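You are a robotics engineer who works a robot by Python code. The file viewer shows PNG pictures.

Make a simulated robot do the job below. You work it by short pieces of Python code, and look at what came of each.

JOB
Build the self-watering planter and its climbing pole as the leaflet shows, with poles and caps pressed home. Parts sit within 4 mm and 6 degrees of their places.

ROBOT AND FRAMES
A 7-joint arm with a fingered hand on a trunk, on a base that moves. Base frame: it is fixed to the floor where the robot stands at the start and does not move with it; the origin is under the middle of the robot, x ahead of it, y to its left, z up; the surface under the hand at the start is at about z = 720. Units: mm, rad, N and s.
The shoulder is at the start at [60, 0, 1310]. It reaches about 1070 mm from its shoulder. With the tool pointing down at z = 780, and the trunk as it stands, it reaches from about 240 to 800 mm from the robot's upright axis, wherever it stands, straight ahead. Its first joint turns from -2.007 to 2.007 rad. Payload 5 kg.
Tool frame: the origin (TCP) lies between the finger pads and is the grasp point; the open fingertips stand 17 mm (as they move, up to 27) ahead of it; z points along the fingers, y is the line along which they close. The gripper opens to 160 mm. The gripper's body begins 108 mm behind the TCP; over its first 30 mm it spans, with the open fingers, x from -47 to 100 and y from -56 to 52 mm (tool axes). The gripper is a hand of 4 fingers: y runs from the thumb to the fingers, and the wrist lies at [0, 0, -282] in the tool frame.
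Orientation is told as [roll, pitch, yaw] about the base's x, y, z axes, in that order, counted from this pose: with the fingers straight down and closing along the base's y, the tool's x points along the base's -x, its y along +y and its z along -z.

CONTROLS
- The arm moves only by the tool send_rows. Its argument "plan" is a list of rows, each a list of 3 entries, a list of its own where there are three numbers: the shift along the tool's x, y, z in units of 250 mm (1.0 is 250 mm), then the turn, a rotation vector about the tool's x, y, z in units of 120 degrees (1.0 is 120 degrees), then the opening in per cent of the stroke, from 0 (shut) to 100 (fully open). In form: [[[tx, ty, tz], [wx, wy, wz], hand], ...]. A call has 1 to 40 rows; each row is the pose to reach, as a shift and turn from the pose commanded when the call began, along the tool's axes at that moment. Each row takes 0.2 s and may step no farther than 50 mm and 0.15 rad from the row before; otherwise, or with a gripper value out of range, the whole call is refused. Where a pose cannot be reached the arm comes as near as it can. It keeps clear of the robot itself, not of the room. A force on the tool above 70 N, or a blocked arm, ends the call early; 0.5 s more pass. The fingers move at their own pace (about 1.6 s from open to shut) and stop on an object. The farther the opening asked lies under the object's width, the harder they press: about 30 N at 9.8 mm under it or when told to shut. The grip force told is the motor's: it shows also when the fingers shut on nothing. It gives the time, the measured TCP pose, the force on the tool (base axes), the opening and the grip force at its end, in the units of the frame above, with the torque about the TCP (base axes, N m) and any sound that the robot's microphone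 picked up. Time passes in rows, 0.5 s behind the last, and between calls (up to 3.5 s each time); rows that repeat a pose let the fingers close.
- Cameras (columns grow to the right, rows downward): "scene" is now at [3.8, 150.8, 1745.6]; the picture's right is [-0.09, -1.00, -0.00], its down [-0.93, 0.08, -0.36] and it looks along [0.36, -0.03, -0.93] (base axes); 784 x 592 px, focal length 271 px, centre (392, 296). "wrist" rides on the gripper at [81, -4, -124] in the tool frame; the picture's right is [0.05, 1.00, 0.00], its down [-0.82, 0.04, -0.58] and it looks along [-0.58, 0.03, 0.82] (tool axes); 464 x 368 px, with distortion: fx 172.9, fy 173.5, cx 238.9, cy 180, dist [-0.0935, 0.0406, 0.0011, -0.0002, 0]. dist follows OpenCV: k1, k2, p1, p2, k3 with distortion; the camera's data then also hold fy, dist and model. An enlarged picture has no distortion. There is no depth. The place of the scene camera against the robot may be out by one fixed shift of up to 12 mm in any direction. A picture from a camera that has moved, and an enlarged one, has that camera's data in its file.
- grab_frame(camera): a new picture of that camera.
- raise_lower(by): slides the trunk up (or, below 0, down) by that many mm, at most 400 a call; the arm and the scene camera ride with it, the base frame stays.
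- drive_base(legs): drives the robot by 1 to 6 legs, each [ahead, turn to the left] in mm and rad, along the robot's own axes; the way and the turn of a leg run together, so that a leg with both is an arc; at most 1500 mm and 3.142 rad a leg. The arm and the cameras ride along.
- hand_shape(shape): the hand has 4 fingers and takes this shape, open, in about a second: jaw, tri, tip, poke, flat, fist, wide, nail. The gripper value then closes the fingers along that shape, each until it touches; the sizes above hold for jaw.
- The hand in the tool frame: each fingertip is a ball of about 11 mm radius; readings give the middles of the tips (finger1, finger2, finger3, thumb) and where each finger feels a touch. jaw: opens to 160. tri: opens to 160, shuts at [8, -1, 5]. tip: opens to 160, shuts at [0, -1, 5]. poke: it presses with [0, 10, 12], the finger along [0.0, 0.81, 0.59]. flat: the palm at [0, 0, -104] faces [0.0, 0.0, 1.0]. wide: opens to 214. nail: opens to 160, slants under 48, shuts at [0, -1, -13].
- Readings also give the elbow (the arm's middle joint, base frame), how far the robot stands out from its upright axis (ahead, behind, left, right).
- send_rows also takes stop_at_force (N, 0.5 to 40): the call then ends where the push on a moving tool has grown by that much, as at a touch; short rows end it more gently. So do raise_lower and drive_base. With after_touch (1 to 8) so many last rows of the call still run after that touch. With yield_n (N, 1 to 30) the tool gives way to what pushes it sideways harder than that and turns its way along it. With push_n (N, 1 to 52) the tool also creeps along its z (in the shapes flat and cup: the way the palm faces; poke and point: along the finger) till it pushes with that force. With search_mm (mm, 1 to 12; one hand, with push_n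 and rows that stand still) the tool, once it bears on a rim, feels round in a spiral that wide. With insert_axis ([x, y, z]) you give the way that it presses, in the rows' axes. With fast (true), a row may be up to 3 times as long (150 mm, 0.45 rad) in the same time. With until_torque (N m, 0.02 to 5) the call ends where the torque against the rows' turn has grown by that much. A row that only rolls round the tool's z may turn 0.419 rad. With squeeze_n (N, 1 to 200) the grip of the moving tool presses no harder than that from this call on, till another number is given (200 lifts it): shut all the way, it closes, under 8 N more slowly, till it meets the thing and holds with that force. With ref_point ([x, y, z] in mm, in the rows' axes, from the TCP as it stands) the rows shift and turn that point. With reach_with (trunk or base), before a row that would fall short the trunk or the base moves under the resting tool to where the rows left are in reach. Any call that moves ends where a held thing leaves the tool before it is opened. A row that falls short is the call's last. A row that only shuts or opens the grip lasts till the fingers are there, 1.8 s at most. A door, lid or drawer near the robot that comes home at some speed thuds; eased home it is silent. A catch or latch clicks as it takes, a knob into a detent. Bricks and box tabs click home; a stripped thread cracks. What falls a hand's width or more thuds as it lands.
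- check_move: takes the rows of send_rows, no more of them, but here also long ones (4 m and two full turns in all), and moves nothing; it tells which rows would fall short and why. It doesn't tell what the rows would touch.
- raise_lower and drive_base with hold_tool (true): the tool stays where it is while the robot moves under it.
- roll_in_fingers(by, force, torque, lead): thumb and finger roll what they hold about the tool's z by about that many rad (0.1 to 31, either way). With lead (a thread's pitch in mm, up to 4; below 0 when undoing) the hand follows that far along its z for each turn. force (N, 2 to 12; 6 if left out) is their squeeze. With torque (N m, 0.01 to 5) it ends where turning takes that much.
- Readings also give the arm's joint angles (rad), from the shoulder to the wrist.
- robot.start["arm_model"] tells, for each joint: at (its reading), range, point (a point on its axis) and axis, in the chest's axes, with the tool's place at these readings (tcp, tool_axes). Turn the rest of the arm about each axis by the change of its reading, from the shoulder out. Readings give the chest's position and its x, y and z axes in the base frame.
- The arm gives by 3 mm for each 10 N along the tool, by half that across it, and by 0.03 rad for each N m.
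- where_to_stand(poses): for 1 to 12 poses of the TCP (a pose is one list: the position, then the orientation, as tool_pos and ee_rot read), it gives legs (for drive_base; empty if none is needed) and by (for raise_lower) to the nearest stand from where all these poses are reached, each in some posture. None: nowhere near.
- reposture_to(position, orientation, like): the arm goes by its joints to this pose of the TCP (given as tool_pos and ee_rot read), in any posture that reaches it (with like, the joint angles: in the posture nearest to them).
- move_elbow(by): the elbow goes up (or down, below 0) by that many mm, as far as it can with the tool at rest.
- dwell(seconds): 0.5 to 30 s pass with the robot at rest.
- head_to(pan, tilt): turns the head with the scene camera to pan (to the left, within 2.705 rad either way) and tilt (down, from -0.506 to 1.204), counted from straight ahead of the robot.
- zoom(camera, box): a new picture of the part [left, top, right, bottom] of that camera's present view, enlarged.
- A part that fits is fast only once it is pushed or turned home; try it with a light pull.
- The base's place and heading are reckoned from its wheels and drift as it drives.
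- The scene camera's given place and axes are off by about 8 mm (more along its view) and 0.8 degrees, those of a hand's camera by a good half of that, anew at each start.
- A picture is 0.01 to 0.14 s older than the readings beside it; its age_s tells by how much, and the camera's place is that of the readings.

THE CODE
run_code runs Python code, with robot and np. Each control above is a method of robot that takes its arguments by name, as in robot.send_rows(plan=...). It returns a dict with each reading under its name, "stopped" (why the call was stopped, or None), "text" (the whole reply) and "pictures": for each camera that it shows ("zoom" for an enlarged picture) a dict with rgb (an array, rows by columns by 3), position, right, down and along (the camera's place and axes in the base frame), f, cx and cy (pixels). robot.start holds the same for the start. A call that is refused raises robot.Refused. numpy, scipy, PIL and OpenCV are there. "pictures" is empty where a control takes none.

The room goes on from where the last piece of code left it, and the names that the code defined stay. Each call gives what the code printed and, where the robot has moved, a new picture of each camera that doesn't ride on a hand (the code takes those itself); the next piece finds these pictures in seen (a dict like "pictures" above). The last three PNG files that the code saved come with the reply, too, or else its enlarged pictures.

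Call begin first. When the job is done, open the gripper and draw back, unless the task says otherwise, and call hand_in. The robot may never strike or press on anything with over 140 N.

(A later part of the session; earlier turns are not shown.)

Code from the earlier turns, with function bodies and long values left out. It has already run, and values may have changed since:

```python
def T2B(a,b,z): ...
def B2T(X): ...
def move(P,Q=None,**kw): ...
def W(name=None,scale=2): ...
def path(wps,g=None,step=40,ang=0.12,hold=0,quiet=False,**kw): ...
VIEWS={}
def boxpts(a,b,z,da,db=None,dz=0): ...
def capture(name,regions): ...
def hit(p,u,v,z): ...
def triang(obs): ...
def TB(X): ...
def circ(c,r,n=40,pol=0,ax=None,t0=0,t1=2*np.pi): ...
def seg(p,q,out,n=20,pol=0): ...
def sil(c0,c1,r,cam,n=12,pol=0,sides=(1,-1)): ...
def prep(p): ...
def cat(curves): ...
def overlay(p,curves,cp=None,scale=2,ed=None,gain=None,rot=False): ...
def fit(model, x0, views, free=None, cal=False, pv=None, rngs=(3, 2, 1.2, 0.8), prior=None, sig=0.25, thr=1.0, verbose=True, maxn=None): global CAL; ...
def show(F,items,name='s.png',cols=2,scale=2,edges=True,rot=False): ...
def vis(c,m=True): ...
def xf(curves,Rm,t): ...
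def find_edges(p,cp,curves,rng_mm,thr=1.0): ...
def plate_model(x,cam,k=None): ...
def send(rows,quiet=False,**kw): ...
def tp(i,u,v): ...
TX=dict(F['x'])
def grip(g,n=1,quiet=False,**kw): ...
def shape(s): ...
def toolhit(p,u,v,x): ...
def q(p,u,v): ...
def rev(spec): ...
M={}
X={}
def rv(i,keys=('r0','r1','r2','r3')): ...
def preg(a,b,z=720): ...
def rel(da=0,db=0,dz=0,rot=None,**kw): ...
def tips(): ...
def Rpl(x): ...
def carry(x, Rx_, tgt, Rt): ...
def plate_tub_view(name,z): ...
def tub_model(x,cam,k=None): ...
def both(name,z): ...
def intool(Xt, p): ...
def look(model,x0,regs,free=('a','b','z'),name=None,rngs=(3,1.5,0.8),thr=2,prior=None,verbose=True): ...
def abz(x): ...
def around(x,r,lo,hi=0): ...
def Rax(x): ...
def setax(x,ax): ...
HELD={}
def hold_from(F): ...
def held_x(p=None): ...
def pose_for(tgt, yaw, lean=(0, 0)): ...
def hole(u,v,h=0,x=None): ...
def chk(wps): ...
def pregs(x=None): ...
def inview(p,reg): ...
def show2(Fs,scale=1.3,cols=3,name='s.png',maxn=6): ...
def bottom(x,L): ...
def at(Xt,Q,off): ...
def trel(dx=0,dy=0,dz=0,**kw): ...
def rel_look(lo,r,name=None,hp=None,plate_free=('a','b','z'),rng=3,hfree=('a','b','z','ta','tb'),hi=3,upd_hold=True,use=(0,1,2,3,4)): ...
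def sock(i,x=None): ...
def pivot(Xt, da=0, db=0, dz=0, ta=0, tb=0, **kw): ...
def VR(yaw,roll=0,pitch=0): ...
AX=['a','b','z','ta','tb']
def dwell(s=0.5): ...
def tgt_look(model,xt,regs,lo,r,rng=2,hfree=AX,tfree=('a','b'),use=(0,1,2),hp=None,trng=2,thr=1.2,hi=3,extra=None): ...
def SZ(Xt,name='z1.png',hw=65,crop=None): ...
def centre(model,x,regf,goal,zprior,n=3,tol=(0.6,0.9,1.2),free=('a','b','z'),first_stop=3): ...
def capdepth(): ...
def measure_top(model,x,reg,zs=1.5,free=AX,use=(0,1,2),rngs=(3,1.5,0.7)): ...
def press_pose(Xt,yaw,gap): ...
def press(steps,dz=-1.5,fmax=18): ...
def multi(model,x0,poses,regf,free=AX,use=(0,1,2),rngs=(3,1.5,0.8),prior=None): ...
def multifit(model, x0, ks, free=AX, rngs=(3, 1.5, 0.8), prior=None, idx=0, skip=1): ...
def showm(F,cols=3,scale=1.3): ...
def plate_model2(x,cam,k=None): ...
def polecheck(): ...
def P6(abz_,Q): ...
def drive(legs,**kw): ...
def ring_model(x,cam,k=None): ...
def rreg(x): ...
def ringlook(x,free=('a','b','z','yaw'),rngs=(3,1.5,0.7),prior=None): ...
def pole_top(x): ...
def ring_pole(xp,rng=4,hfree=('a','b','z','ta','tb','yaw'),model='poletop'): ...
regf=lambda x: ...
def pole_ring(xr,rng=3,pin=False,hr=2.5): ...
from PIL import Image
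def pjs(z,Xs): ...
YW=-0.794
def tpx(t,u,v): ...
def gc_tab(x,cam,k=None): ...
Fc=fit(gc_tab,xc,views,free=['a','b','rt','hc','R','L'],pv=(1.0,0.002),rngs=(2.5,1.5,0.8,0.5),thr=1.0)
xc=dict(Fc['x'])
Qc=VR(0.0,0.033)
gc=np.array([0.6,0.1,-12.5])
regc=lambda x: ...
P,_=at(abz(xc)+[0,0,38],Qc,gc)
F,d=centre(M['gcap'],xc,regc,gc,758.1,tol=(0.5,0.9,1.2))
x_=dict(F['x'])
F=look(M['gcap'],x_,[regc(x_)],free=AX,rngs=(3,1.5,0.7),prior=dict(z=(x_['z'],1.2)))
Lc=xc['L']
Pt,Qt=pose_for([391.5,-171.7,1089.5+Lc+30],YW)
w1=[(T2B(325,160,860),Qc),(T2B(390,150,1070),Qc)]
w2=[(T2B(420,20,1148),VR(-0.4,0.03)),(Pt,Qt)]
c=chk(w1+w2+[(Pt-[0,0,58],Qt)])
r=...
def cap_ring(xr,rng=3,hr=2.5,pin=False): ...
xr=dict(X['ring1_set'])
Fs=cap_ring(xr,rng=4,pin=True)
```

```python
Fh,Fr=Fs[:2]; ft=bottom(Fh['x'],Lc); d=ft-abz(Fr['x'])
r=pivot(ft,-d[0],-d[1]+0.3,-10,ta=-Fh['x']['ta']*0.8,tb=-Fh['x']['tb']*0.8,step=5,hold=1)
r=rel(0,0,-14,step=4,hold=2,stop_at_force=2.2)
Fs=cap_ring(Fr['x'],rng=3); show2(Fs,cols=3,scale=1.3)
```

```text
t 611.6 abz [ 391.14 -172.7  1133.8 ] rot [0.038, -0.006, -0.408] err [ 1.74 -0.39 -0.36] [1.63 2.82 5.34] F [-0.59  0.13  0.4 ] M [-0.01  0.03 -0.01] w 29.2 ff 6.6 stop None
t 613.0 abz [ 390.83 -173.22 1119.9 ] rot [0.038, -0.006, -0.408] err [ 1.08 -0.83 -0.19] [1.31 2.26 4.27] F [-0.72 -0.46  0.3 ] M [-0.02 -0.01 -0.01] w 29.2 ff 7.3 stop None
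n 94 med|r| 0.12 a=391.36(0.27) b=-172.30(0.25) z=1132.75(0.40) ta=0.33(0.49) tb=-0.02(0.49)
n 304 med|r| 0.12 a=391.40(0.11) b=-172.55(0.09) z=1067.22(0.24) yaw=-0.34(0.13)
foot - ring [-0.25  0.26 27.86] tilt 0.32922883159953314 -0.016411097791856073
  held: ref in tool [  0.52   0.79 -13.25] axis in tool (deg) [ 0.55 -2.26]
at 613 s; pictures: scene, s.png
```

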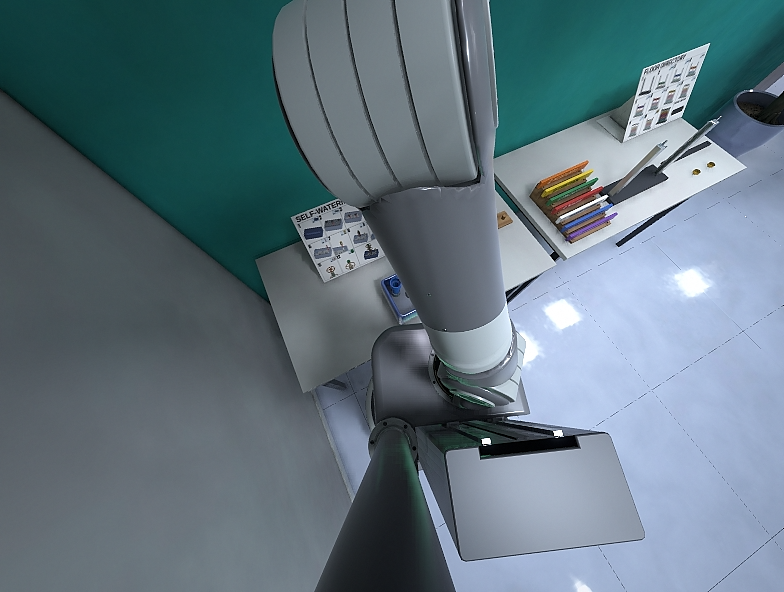

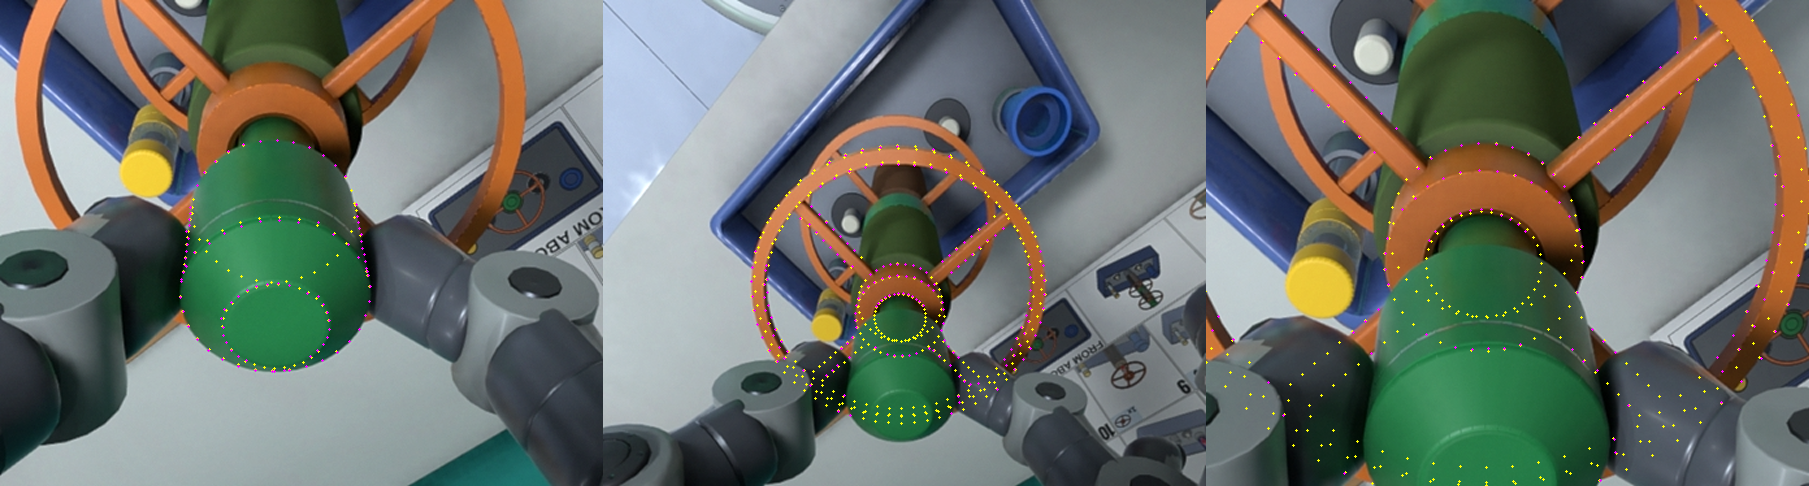

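```python
r=rel(0.3,0,-15,step=1.0,hold=2,stop_at_force=2.2)
Fs=cap_ring(Fs[1]['x'],rng=3)
if not r['stopped']:
    r=rel(0,0,-15,step=1.0,hold=2,stop_at_force=3)
    Fs=cap_ring(Fs[1]['x'],rng=3)
show2(Fs,cols=3,scale=1.3)
```

```text
t 616.8 abz [ 391.09 -174.19 1104.8 ] rot [0.038, -0.006, -0.408] err [ 0.82 -1.63 -0.25] [1.04 1.81 3.42] F [ 0.2   0.24 -0.7 ] M [-0.02  0.01  0.01] w 28.3 ff 6.8 stop None
n 94 med|r| 0.12 a=390.98(0.27) b=-172.80(0.24) z=1117.90(0.39) ta=0.39(0.49) tb=-1.23(0.48)
n 292 med|r| 0.10 a=391.08(0.11) b=-172.56(0.09) z=1067.34(0.20) yaw=-0.33(0.14)
foot - ring [-0.36  0.56 12.9 ] tilt 0.3918853761617425 -1.233306079159722
  held: ref in tool [  0.54   0.4  -13.4 ] axis in tool (deg) [ 1.38 -1.55]
t 620.2 abz [ 390.55 -172.03 1092.9 ] rot [0.038, -0.006, -0.408] err [0.12 0.85 2.9 ] [0.84 1.45 2.73] F [0.45 1.11 2.3 ] M [-0.02  0.03  0.  ] w 27.8 ff 6.9 stop stopped in row 14: the force on the tool changed by as much as was asked; the commanded pose now lies on the row's line, as far along as the tool got
   >> stopped in row 14: the force on the tool changed by as much as was asked; the commanded pose now lies on the row's line, as far along as the tool got
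n 98 med|r| 0.09 a=390.79(0.28) b=-172.13(0.24) z=1107.97(0.38) ta=0.73(0.52) tb=-0.90(0.45)
n 310 med|r| 0.10 a=390.78(0.12) b=-172.40(0.10) z=1068.88(0.18) yaw=-0.35(0.14)
foot - ring [-0.47  0.86  1.43] tilt 0.7256809284122511 -0.9007265122163102
  held: ref in tool [  0.28   0.67 -13.49] axis in tool (deg) [ 1.52 -1.9 ]
at 620 s; pictures: scene, s.png
```

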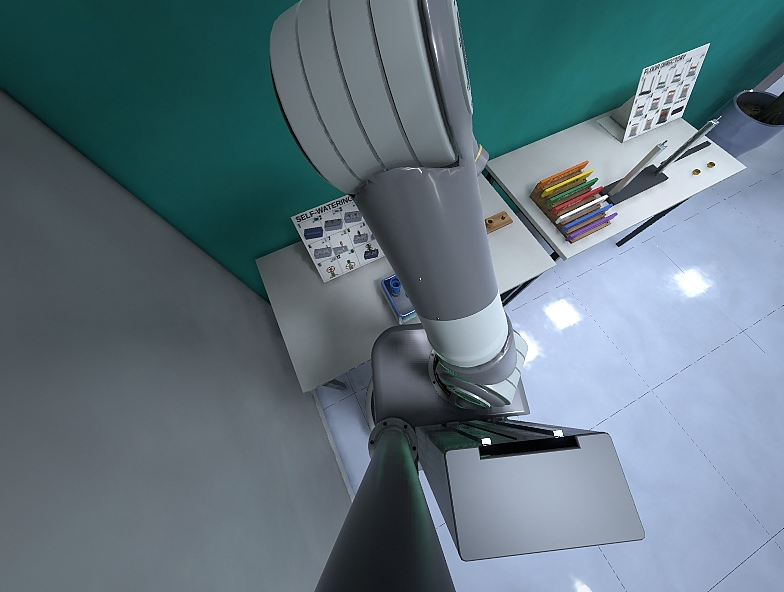

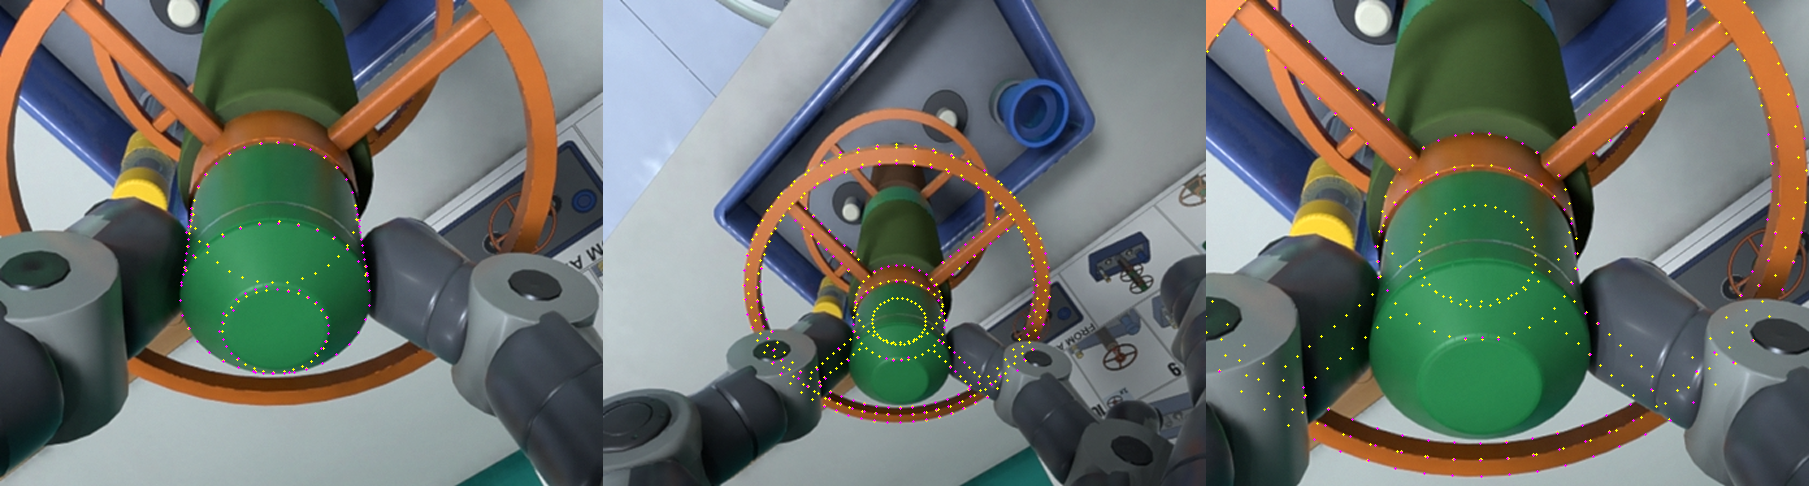

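```python
r=grip(0,8,squeeze_n=12)
n=press(5,dz=-1.2,fmax=9); print(n)
Fs=cap_ring(Fs[1]['x'],rng=3,hr=3.5)
show2(Fs,cols=3,scale=1.3)
```

```text
t 621.8 abz [ 390.55 -172.03 1092.8 ] rot [0.038, -0.006, -0.408] err [ 0.   0.  -0.1] [0. 0. 0.] F [-0.46  0.72  1.4 ] M [ 0.01 -0.02  0.  ] w 27.7 ff 11.8 stop None
   z 1092.6 F [0.21 0.2  2.96] tips [0.3, 24.1, 6.1] [0.2, -26.8, 3.9] 
   z 1093.0 F [-0.65 -0.14  5.71] tips [0.3, 24.1, 6.1] [0.0, -25.5, 4.5] 
   z 1092.6 F [0.15 0.36 8.77] tips [0.3, 24.1, 6.1] [0.0, -25.5, 4.5] 
t 626.2 abz [ 391.31 -174.71 1092.1 ] rot [0.038, -0.007, -0.41] err [ 0.76 -2.67  4.05] [-0.4  -0.92 -2.  ] F [ 0.09  1.58 11.6 ] M [ 0.02 -0.05 -0.04] w 28.2 ff 11.8 stop None
   >> heard: snap
   z 1092.1 F [-0.24  0.85 12.04] tips [0.3, 24.1, 6.1] [0.0, -25.5, 4.5] snap
4
n 97 med|r| 0.19 a=392.06(0.29) b=-172.32(0.26) z=1106.19(0.41) ta=0.52(0.55) tb=-1.00(0.47)
n 311 med|r| 0.11 a=391.60(0.12) b=-172.13(0.10) z=1068.20(0.18) yaw=-0.15(0.15)
foot - ring [0.12 0.46 0.33] tilt 0.5238092211768787 -0.995485491982302
  held: ref in tool [ -0.24   1.07 -13.85] axis in tool (deg) [ 1.52 -1.83]
at 626 s; pictures: scene, s.png
```

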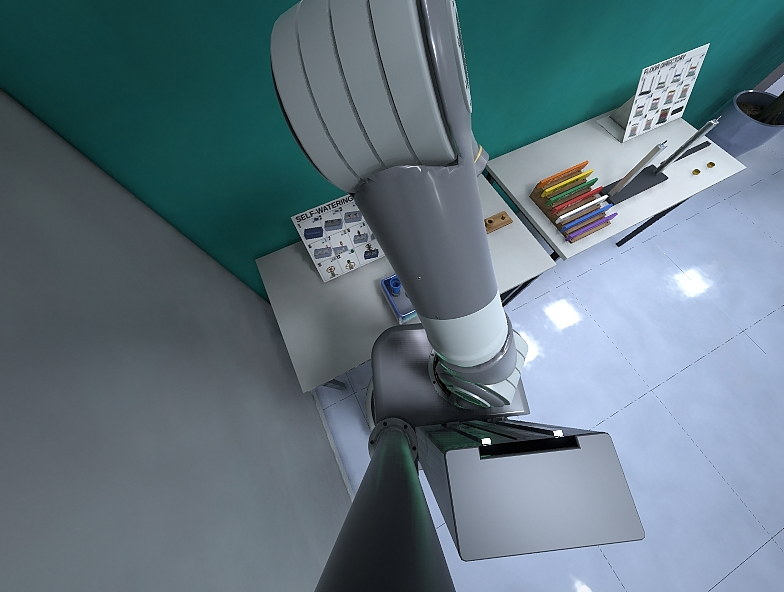

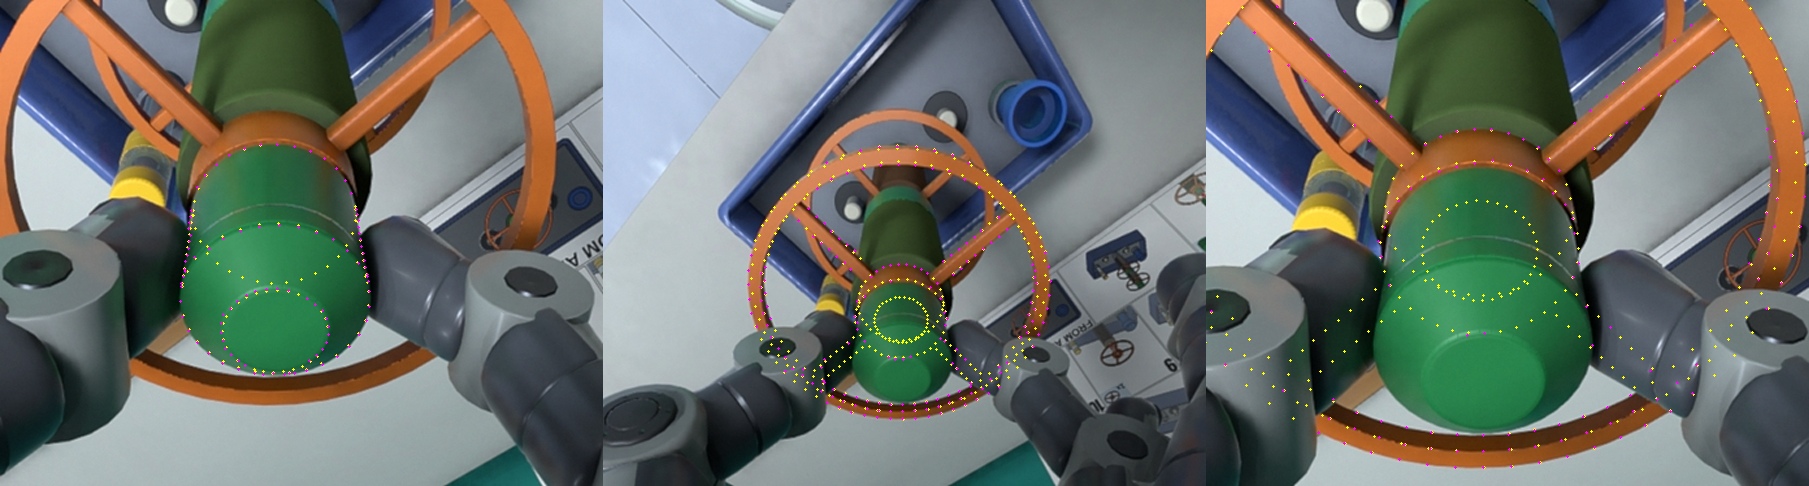

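```python
n2=press(1,dz=-1.2,fmax=20)
r=rel(dz=(n+n2)*1.2,step=1.5,hold=3); print(r.get('mean force'))
r=grip(25,3); r=grip(34,3)
r=rel(dz=55,step=6,hold=1,stop_at_force=3)
x_=dict(Fs[0]['x'])
name='v%d'%len(VIEWS); v=capture(name,[regc(x_),around(Fs[1]['x'],63,14,2)])
Fh=fit(M['gcap'],x_,{name:v['tiles'][:1]},free=list(AX),rngs=(3,1.5,0.7),thr=1.5,prior=dict(z=(1105.5,1.5))); Fh['name']=name
Fr=fit(ring_model,Fs[1]['x'],{name:v['tiles'][1:]},free=['a','b','z','yaw','ta','tb'],rngs=(3,1.5,0.7),thr=2.5); Fr['name']=name
print(bottom(Fh['x'],Lc)-abz(Fr['x']))
show2([Fh,Fr],cols=2,scale=1.6)
```

```text
z 1091.7 F [-0.45  1.59 14.6 ] tips [0.3, 24.1, 6.1] [0.1, -26.6, 2.7] 
t 628.8 abz [ 390.83 -172.15 1092.9 ] rot [0.039, -0.005, -0.41] err [ 0.28 -0.11  0.05] [ 1.32  0.52 -1.99] F [-0.06  0.13  0.1 ] M [-0.01 -0.04 -0.03] w 28.0 ff 11.9 stop None
[-0.58, 0.3, 0.86]
t 630.7 abz [ 390.94 -172.41 1092.6 ] rot [0.039, -0.005, -0.409] err [ 0.3  -0.33 -0.27] [ 0.88  0.35 -0.33] F [0.17 0.69 0.  ] M [-0.03 -0.02 -0.03] w 39.2 ff 0.0 stop None
t 631.9 abz [ 390.94 -172.41 1092.5 ] rot [0.039, -0.005, -0.409] err [ 0.22 -0.25 -0.3 ] [ 0.66  0.26 -0.25] F [ 0.67  0.06 -0.8 ] M [ 0.02 -0.01  0.  ] w 54.7 ff 0.0 stop None
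t 634.5 abz [ 391.03 -172.98 1148.7 ] rot [0.036, -0.007, -0.407] err [ 0.27 -0.78  0.96] [-3.02 -0.44  1.78] F [0.91 0.93 0.  ] M [ 0.01  0.02 -0.01] w 54.7 ff 0.2 stop None
n 101 med|r| 0.13 a=390.95(0.35) b=-171.31(0.31) z=1106.94(0.79) ta=0.84(0.55) tb=-0.87(0.50)
n 211 med|r| 0.13 a=390.52(0.16) b=-171.78(0.15) z=1067.81(0.37) yaw=-0.34(0.18) ta=0.08(0.36) tb=0.20(0.33)
[-0.13  1.03  1.46]
at 635 s; pictures: scene, s.png
```

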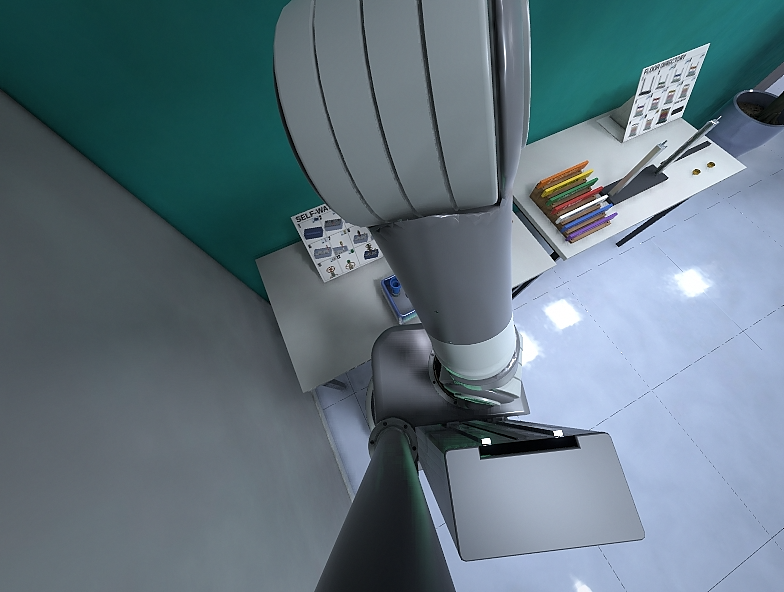

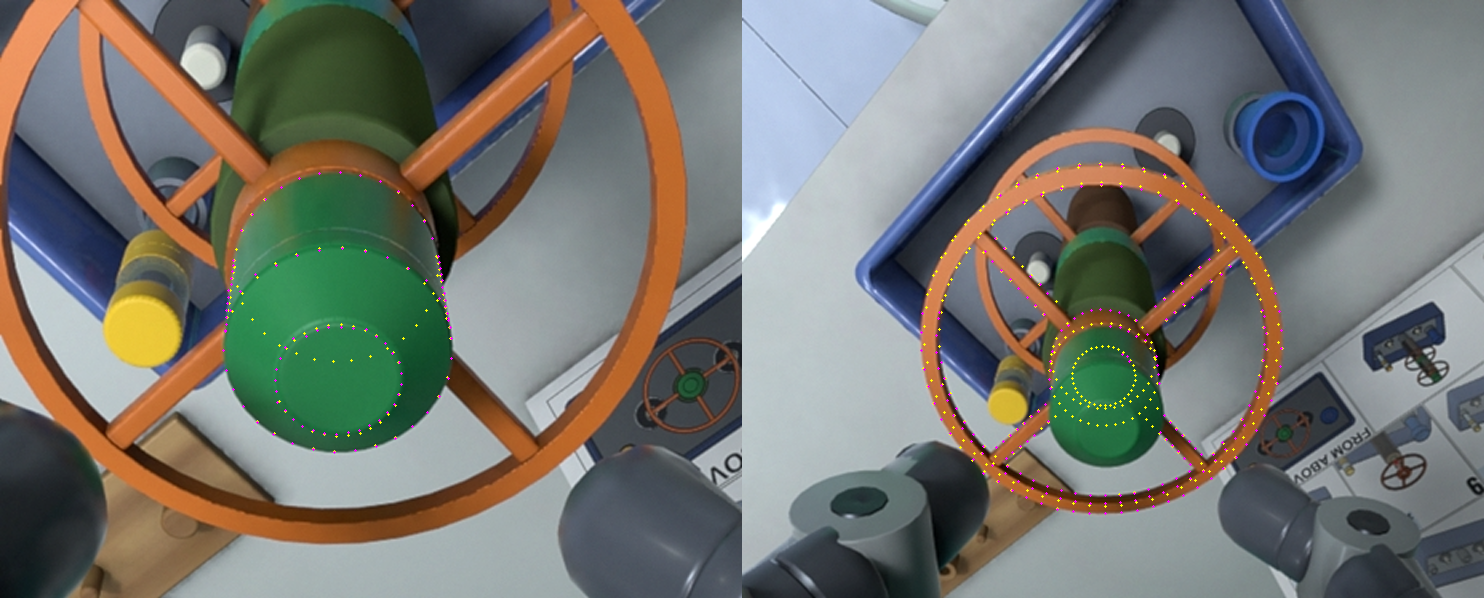

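```python
X['gcap_set']=dict(Fh['x']); X['ring1_set']=dict(Fr['x'])
r=rel(dz=15,step=15)
r=grip(70,2)
Qi=VR(-1.45,0,-0.55)
wps=[(T2B(440,40,1165),VR(-0.8,0,0)),(T2B(430,70,1090),VR(-1.2,0,-0.25)),(T2B(385,50,990),Qi)]
c=chk(wps)
```

```text
t 635.2 abz [ 389.45 -170.74 1162.1 ] rot [0.036, -0.007, -0.407] err [-1.36  1.63 -0.83] [-2.42 -0.35  1.43] F [0.24 0.33 0.3 ] M [0.   0.03 0.02] w 54.7 ff 0.1 stop None
t 636.7 abz [ 389.86 -170.79 1162.1 ] rot [0.036, -0.007, -0.408] err [-0.68  1.24 -0.67] [-1.93 -0.28  0.14] F [-0.54 -0.54 -0.5 ] M [0.01 0.02 0.03] w 110.6 ff 0.0 stop None
would fall short: row 6, 7 (row 6: the arm would meet the robot's body; short by 7.0 mm and 0.017 rad; another posture of the arm reaches the last pose; with reach_with the robot looks for a place from which the rows are in reach)
fingertips at the last pose, as now bent (base frame): [[434.0, 278.0, 988.0], [400.0, 218.0, 985.0], [456.0, 231.0, 1017.0], [281.0, 154.0, 987.0]]
at 637 s; pictures: scene
```

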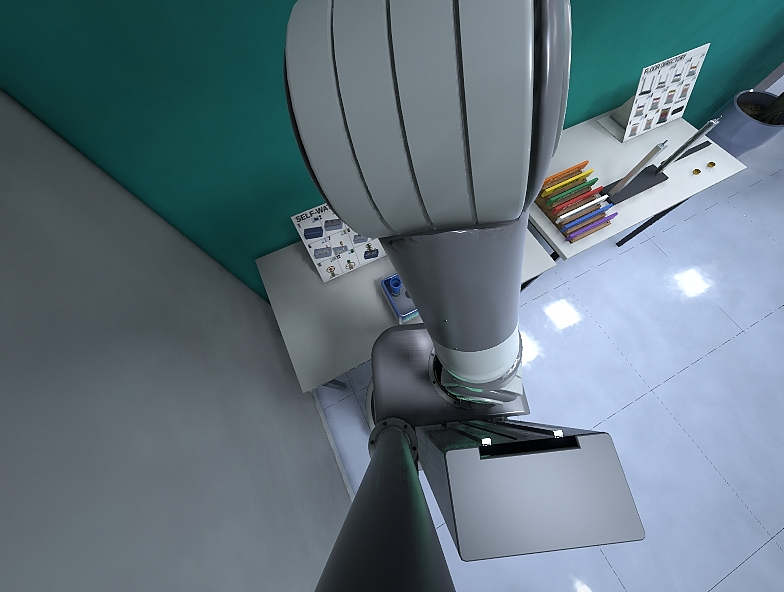

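```python
for tgt,Qi in [((480,50,1000),VR(-1.6,0,-0.4)),((500,40,1000),VR(-1.8,0,-0.45)),((470,60,990),VR(-1.3,0,-0.35))]:
    wps=[(T2B(480,30,1165),VR(-0.8,0,0)),(T2B(490,60,1090),VR(-1.2,0,-0.15)),(T2B(*tgt),Qi)]
    print(tgt); c=chk(wps)
```

```text
(480, 50, 1000)
every row is in reach
fingertips at the last pose, as now bent (base frame): [[535.0, 298.0, 1003.0], [491.0, 244.0, 995.0], [551.0, 245.0, 1024.0], [364.0, 199.0, 997.0]]
(500, 40, 1000)
would fall short: row 8 (row 8: joint 7 at its end (1 is at the shoulder); short by 31.0 mm and 0.227 rad; another posture of the arm reaches the last pose; with reach_with the robot looks for a place from which the rows are in reach)
fingertips at the last pose, as now bent (base frame): [[570.0, 274.0, 1001.0], [517.0, 229.0, 995.0], [575.0, 219.0, 1025.0], [383.0, 210.0, 997.0]]
(470, 60, 990)
every row is in reach
fingertips at the last pose, as now bent (base frame): [[495.0, 332.0, 994.0], [469.0, 268.0, 985.0], [527.0, 285.0, 1013.0], [361.0, 187.0, 987.0]]
at 637 s; pictures: scene
```

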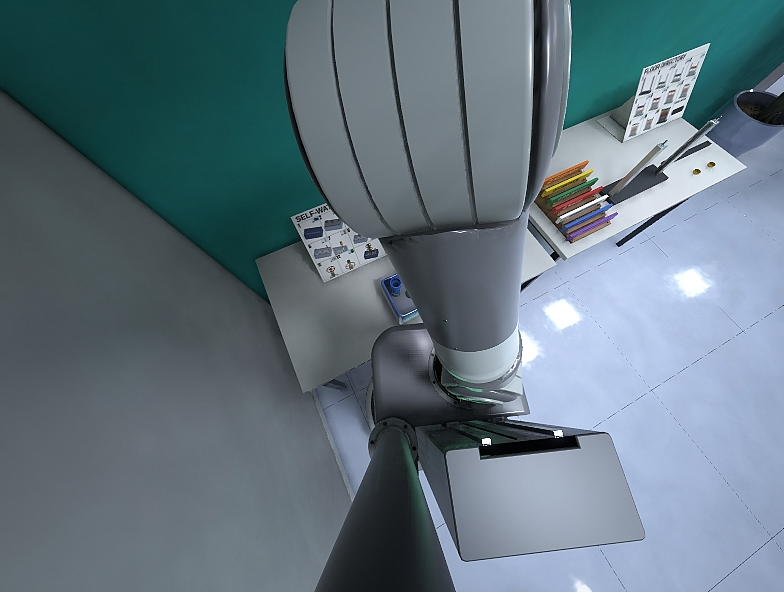

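```python
Qi=VR(-1.6,0,-0.4)
wps=[(T2B(480,30,1165),VR(-0.8,0,0)),(T2B(490,60,1090),VR(-1.2,0,-0.15)),(T2B(480,50,1000),Qi)]
r=path(wps,step=22,ang=0.07,hold=2); print(r['joint angles'],B2T(r['elbow']))
p=W('w1.png')
regs=[boxpts(391,-172,1040,30,30,70),boxpts(391,-172,920,30,30,55),boxpts(392,-172,760,35,35,70),boxpts(422,-279,780,25,25,120)]
print([inview(p,g) for g in regs])
v=capture('fin1',regs)
ims=[Image.fromarray(t['rgb']).resize((696,552),Image.LANCZOS) for t in v['tiles']]
o=Image.new('RGB',(696*2,552*2)); [o.paste(im,(696*(i%2),552*(i//2))) for i,im in enumerate(ims)]; o.save('s.png')
```

```text
t 643.8 abz [ 480.09   48.38 1000.3 ] rot [0.007, -0.392, -1.206] err [ 0.09 -1.62  0.3 ] [ 9.76 -3.25 16.7 ] F [ 1.15  0.72 -1.3 ] M [ 0.02 -0.01  0.02] w 110.7 ff 0.2 stop None
[-1.787, 1.363, -1.312, 2.077, -1.662, -1.218, 3.007] [ 159.5   344.62 1385.  ]
[np.True_, np.True_, np.True_, np.True_]
at 644 s; pictures: scene, w1.png, s.png
```

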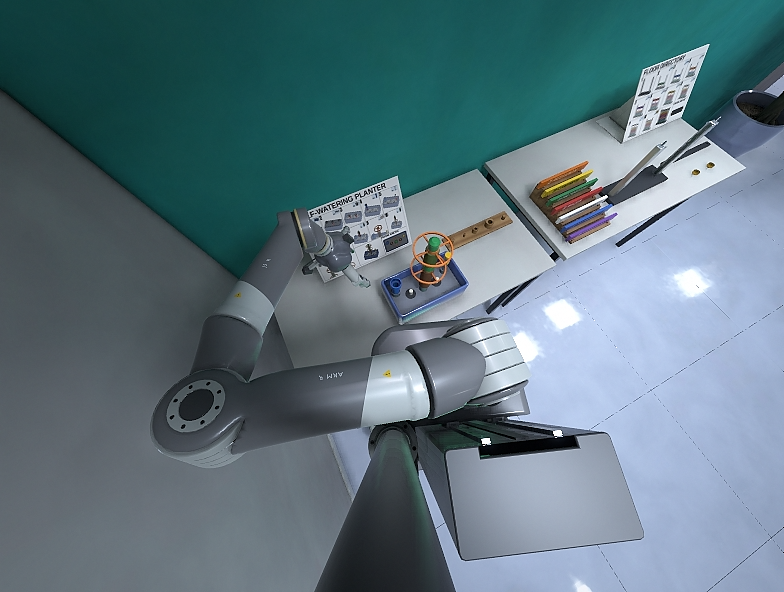

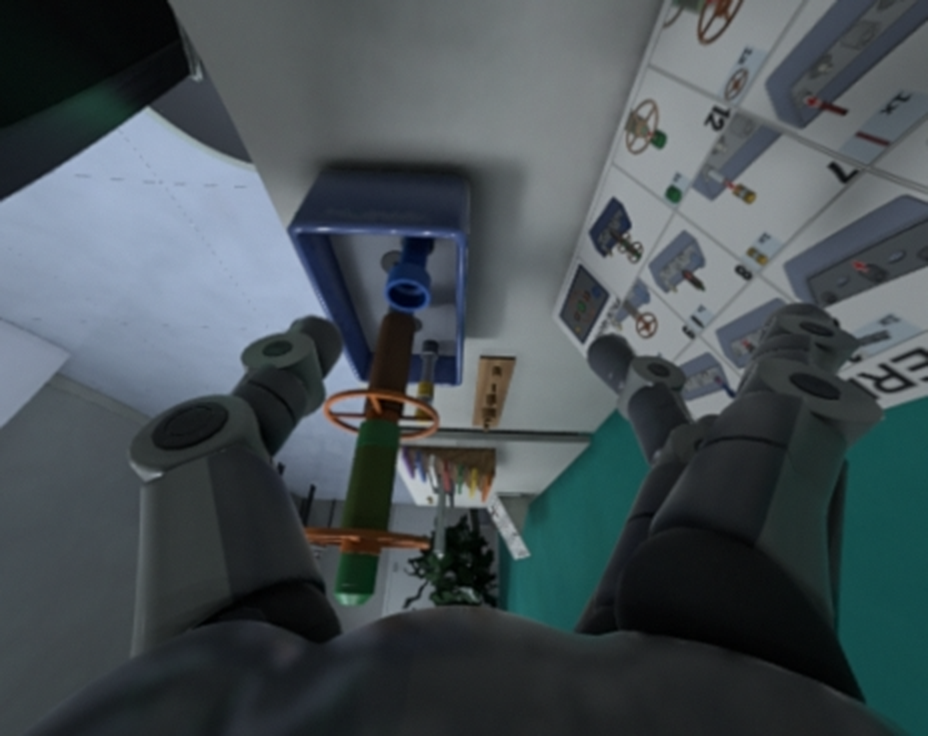

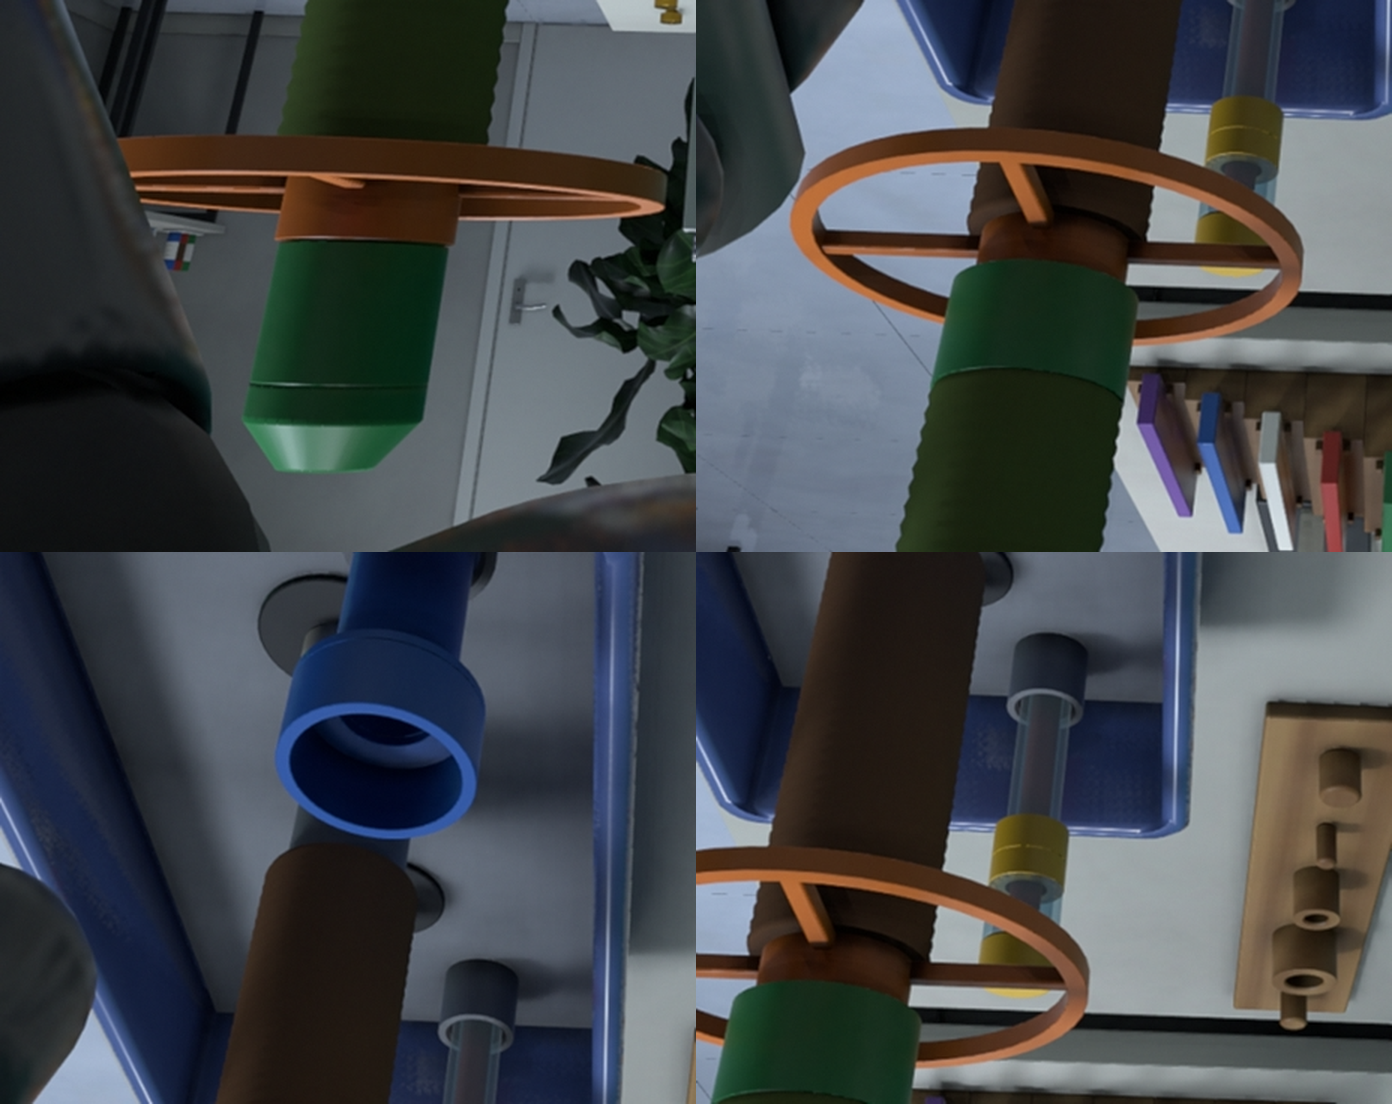

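```python
print(TX)
r=path([(T2B(490,60,1090),VR(-1.2,0,-0.15)),(T2B(480,30,1165),VR(-0.8,0,0))],step=22,ang=0.07,hold=1)
r=path([(T2B(450,-90,1175),VR(-0.5,0,0)),(T2B(430,-170,1175),VR(0,0,0))],step=22,ang=0.07,hold=2); print(r['joint angles'],B2T(r['elbow']))
p=W('w1.png')
v=capture('fin2',[boxpts(392,-172,765,90,155,55),boxpts(392,-100,765,50,60,30),boxpts(392,-245,765,50,60,30),boxpts(640,-130,740,45,110,70)])
ims=[Image.fromarray(t['rgb']).resize((696,552),Image.LANCZOS) for t in v['tiles']]
o=Image.new('RGB',(696*2,552*2)); [o.paste(im,(696*(i%2),552*(i//2))) for i,im in enumerate(ims)]; o.save('s.png')
```

```text
{'a': np.float64(392.1231173062291), 'b': np.float64(-169.30979385307802), 'z': np.float64(812.8588511622393), 'yaw': np.float64(-0.5790559904344561), 'L': np.float64(286.8347828695168), 'W': np.float64(159.15420204620992), 'r': np.float64(6.039021156910762)}
t 647.0 abz [ 480.62   29.75 1165.4 ] rot [0.002, -0.003, -0.424] err [ 0.62 -0.25  0.4 ] [ 0.6  -3.56 -4.  ] F [-0.13 -0.06  0.  ] M [-0.   -0.01  0.05] w 110.7 ff 0.1 stop None
t 650.4 abz [ 430.73 -169.02 1176.  ] rot [-0.005, 0.0, 0.374] err [0.73 0.98 1.  ] [-4.65 -1.84 -6.  ] F [0.26 0.11 0.6 ] M [-0.04 -0.   -0.01] w 110.7 ff 0.0 stop None
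[-1.276, 0.784, -1.614, 2.192, -1.88, -1.382, 0.798] [ 256.59  163.06 1586.4 ]
at 650 s; pictures: scene, w1.png, s.png
```

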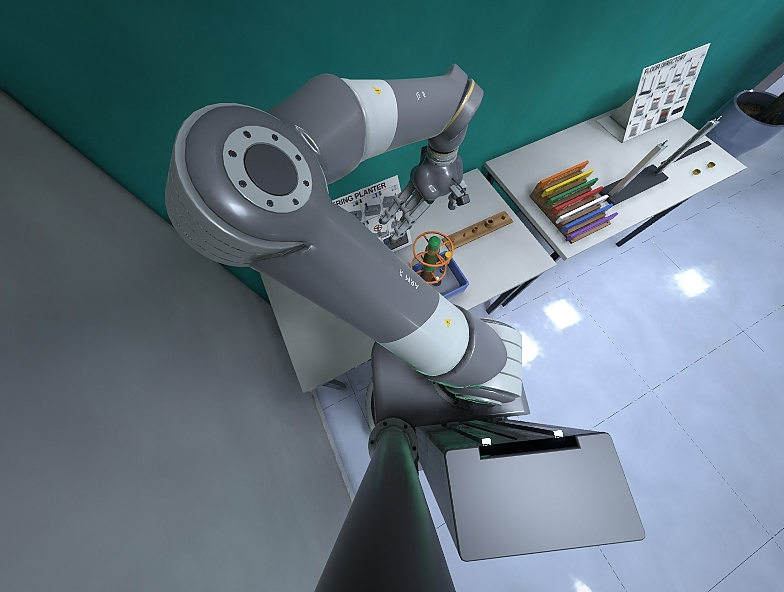

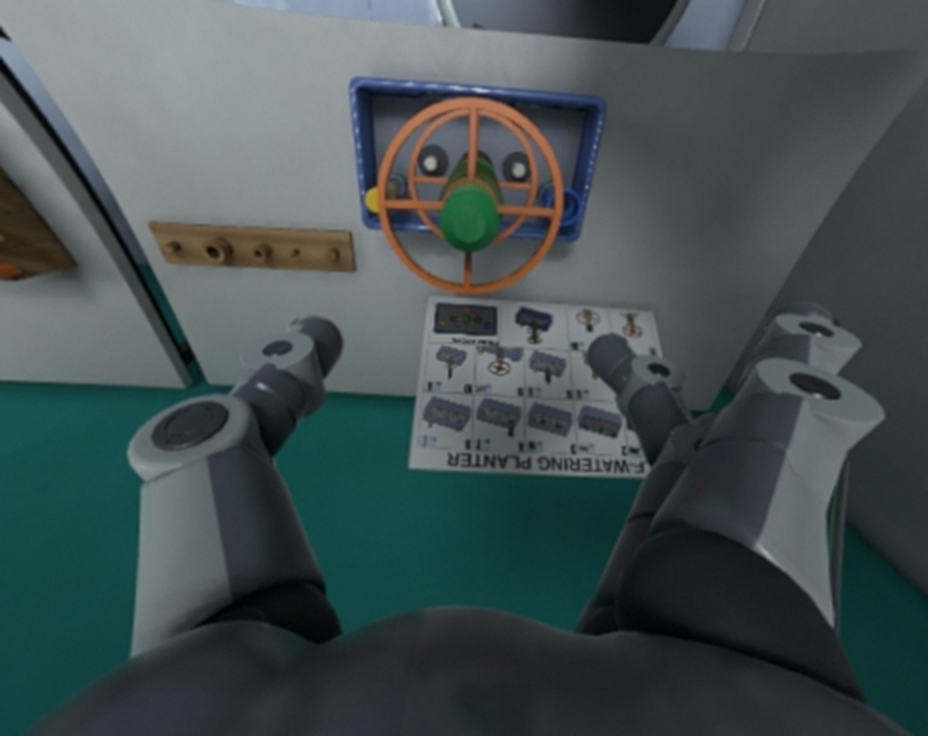

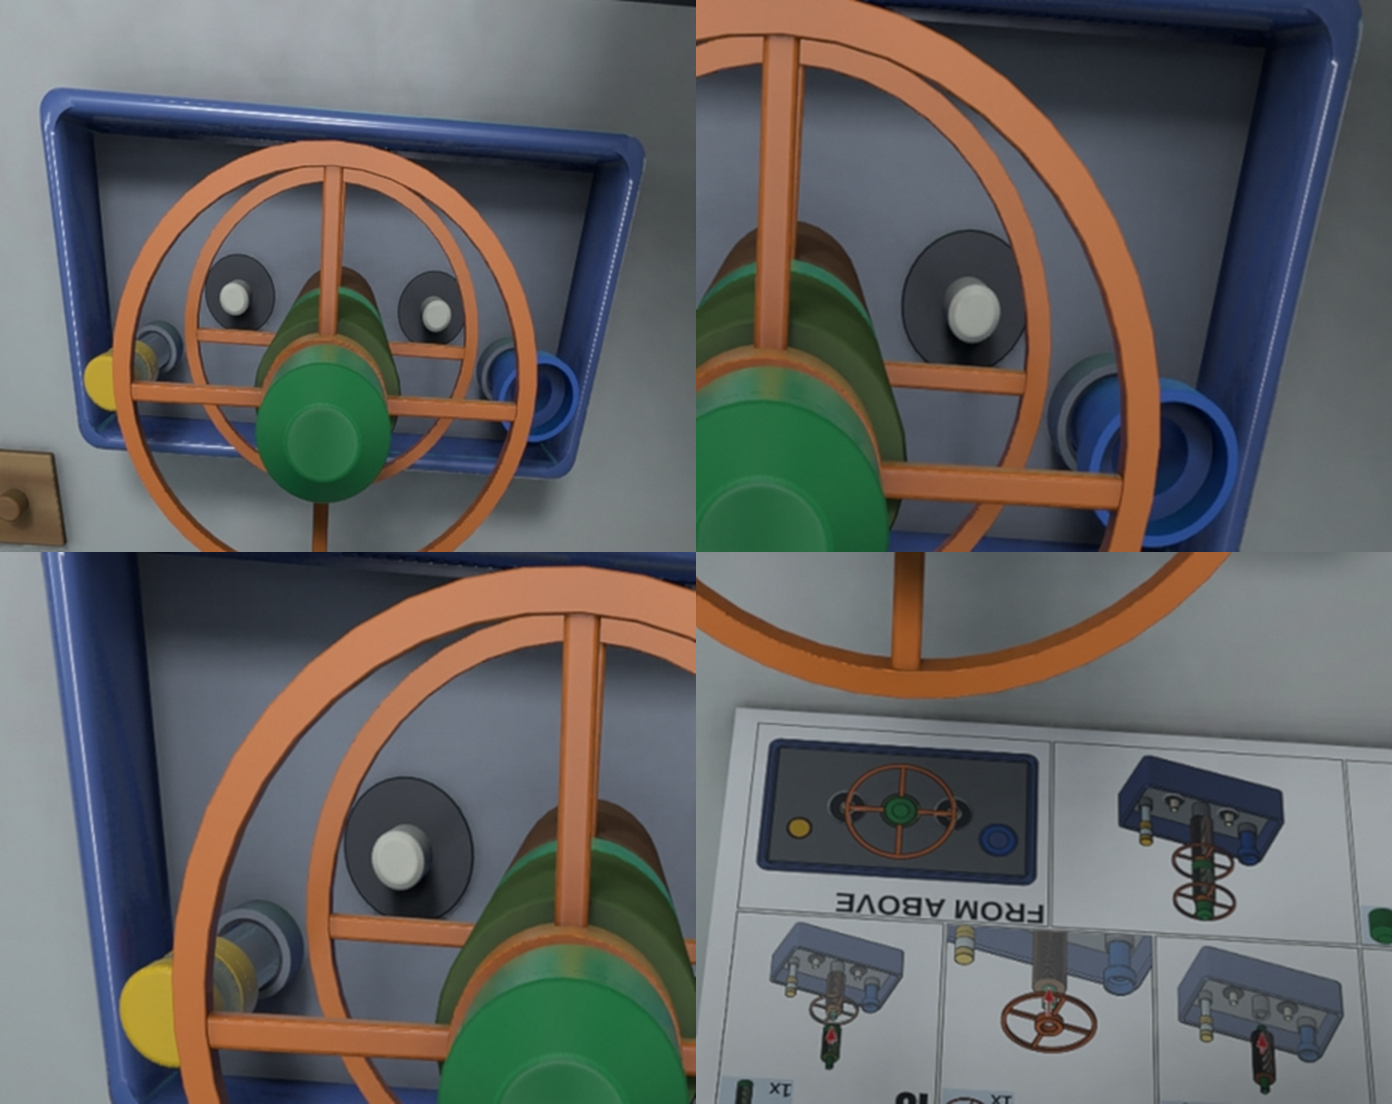

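```python
T_=VIEWS['fin2']['tiles']
x0=dict(TX); x0['a']-=1; x0['b']-=2.5
Ft=fit(tub_model,x0,{'fin2':T_[:1]},free=['a','b','yaw'],rngs=(3,1.5,0.8),thr=2); Ft['name']='fin2'
x1=dict(X['ring1_set']); Fa=fit(ring_model,x1,{'fin2':T_[:1]},free=['a','b','z','yaw','ta','tb'],rngs=(3,1.5,0.7),thr=2.5); Fa['name']='fin2'
x2=dict(X['ring2_set']); x2.update(a=Fa['x']['a'],b=Fa['x']['b'],z=948,ta=0,tb=0); Fb=fit(ring_model,x2,{'fin2':T_[:1]},free=['a','b','z','yaw'],rngs=(2,1.2,0.7),thr=2.5); Fb['name']='fin2'
x3=dict(X['gcap_set']); Fc2=fit(M['gcap'],x3,{'fin2':T_[:1]},free=['a','b','z'],rngs=(3,1.5,0.7),thr=1.5); Fc2['name']='fin2'
for nm,F_ in (('top ring',Fa),('low ring',Fb),('cap',Fc2)): print(nm,(abz(F_['x'])-abz(Ft['x']))[:2], F_['x'].get('yaw',np.nan)-Ft['x']['yaw'])
show2([Ft,Fa,Fb,Fc2],cols=2,scale=1.5)
r=grip(100,2)
wps=[(T2B(450,-60,1185),VR(0,0,0)),(T2B(450,130,1120),VR(0.2,0,0))]
c=chk(wps)
if 'every row is in reach' in c['text']:
    r=path(wps,step=22,ang=0.07,hold=2); print(r['joint angles'],B2T(r['elbow']))
SZ([420,-172,880],hw=70);
```

```text
n 86 med|r| 0.46 a=390.54(0.16) b=-171.11(0.18) yaw=0.06(0.11)
n 213 med|r| 0.11 a=390.70(0.18) b=-171.37(0.17) z=1067.25(0.32) yaw=-0.61(0.17) ta=0.03(0.71) tb=0.25(0.46)
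n 199 med|r| 0.18 a=391.01(0.08) b=-171.81(0.08) z=947.78(0.43) yaw=-0.29(0.21)
n 92 med|r| 0.20 a=391.01(0.26) b=-171.05(0.12) z=1105.87(1.16)
top ring [ 0.15 -0.26] -0.6653573176517784
low ring [ 0.47 -0.7 ] -0.3430232517592038
cap [0.47 0.06] nan
t 651.6 abz [ 430.69 -169.12 1176.  ] rot [-0.005, -0.002, 0.374] err [0.55 0.69 0.8 ] [-2.98 -3.33 -4.8 ] F [-0.41  0.59 -0.4 ] M [-0.01 -0.01  0.01] w 160.1 ff 0.0 stop None
every row is in reach
fingertips at the last pose, as now bent (base frame): [[277.0, 376.0, 1135.0], [321.0, 364.0, 1114.0], [329.0, 406.0, 1133.0], [420.0, 211.0, 1115.0]]
t 655.5 abz [ 449.28  131.11 1120.3 ] rot [-0.001, 0.0, 0.577] err [-0.72  1.11  0.3 ] [-0.84 -0.55 -3.  ] F [ 0.22 -0.52  0.4 ] M [ 0.02 -0.02  0.02] w 160.1 ff 0.0 stop None
[-1.888, 0.902, -1.463, 2.173, -1.73, -1.339, 1.239] [ 115.97  282.54 1550.1 ]
at 656 s; pictures: scene, s.png, z1.png
```

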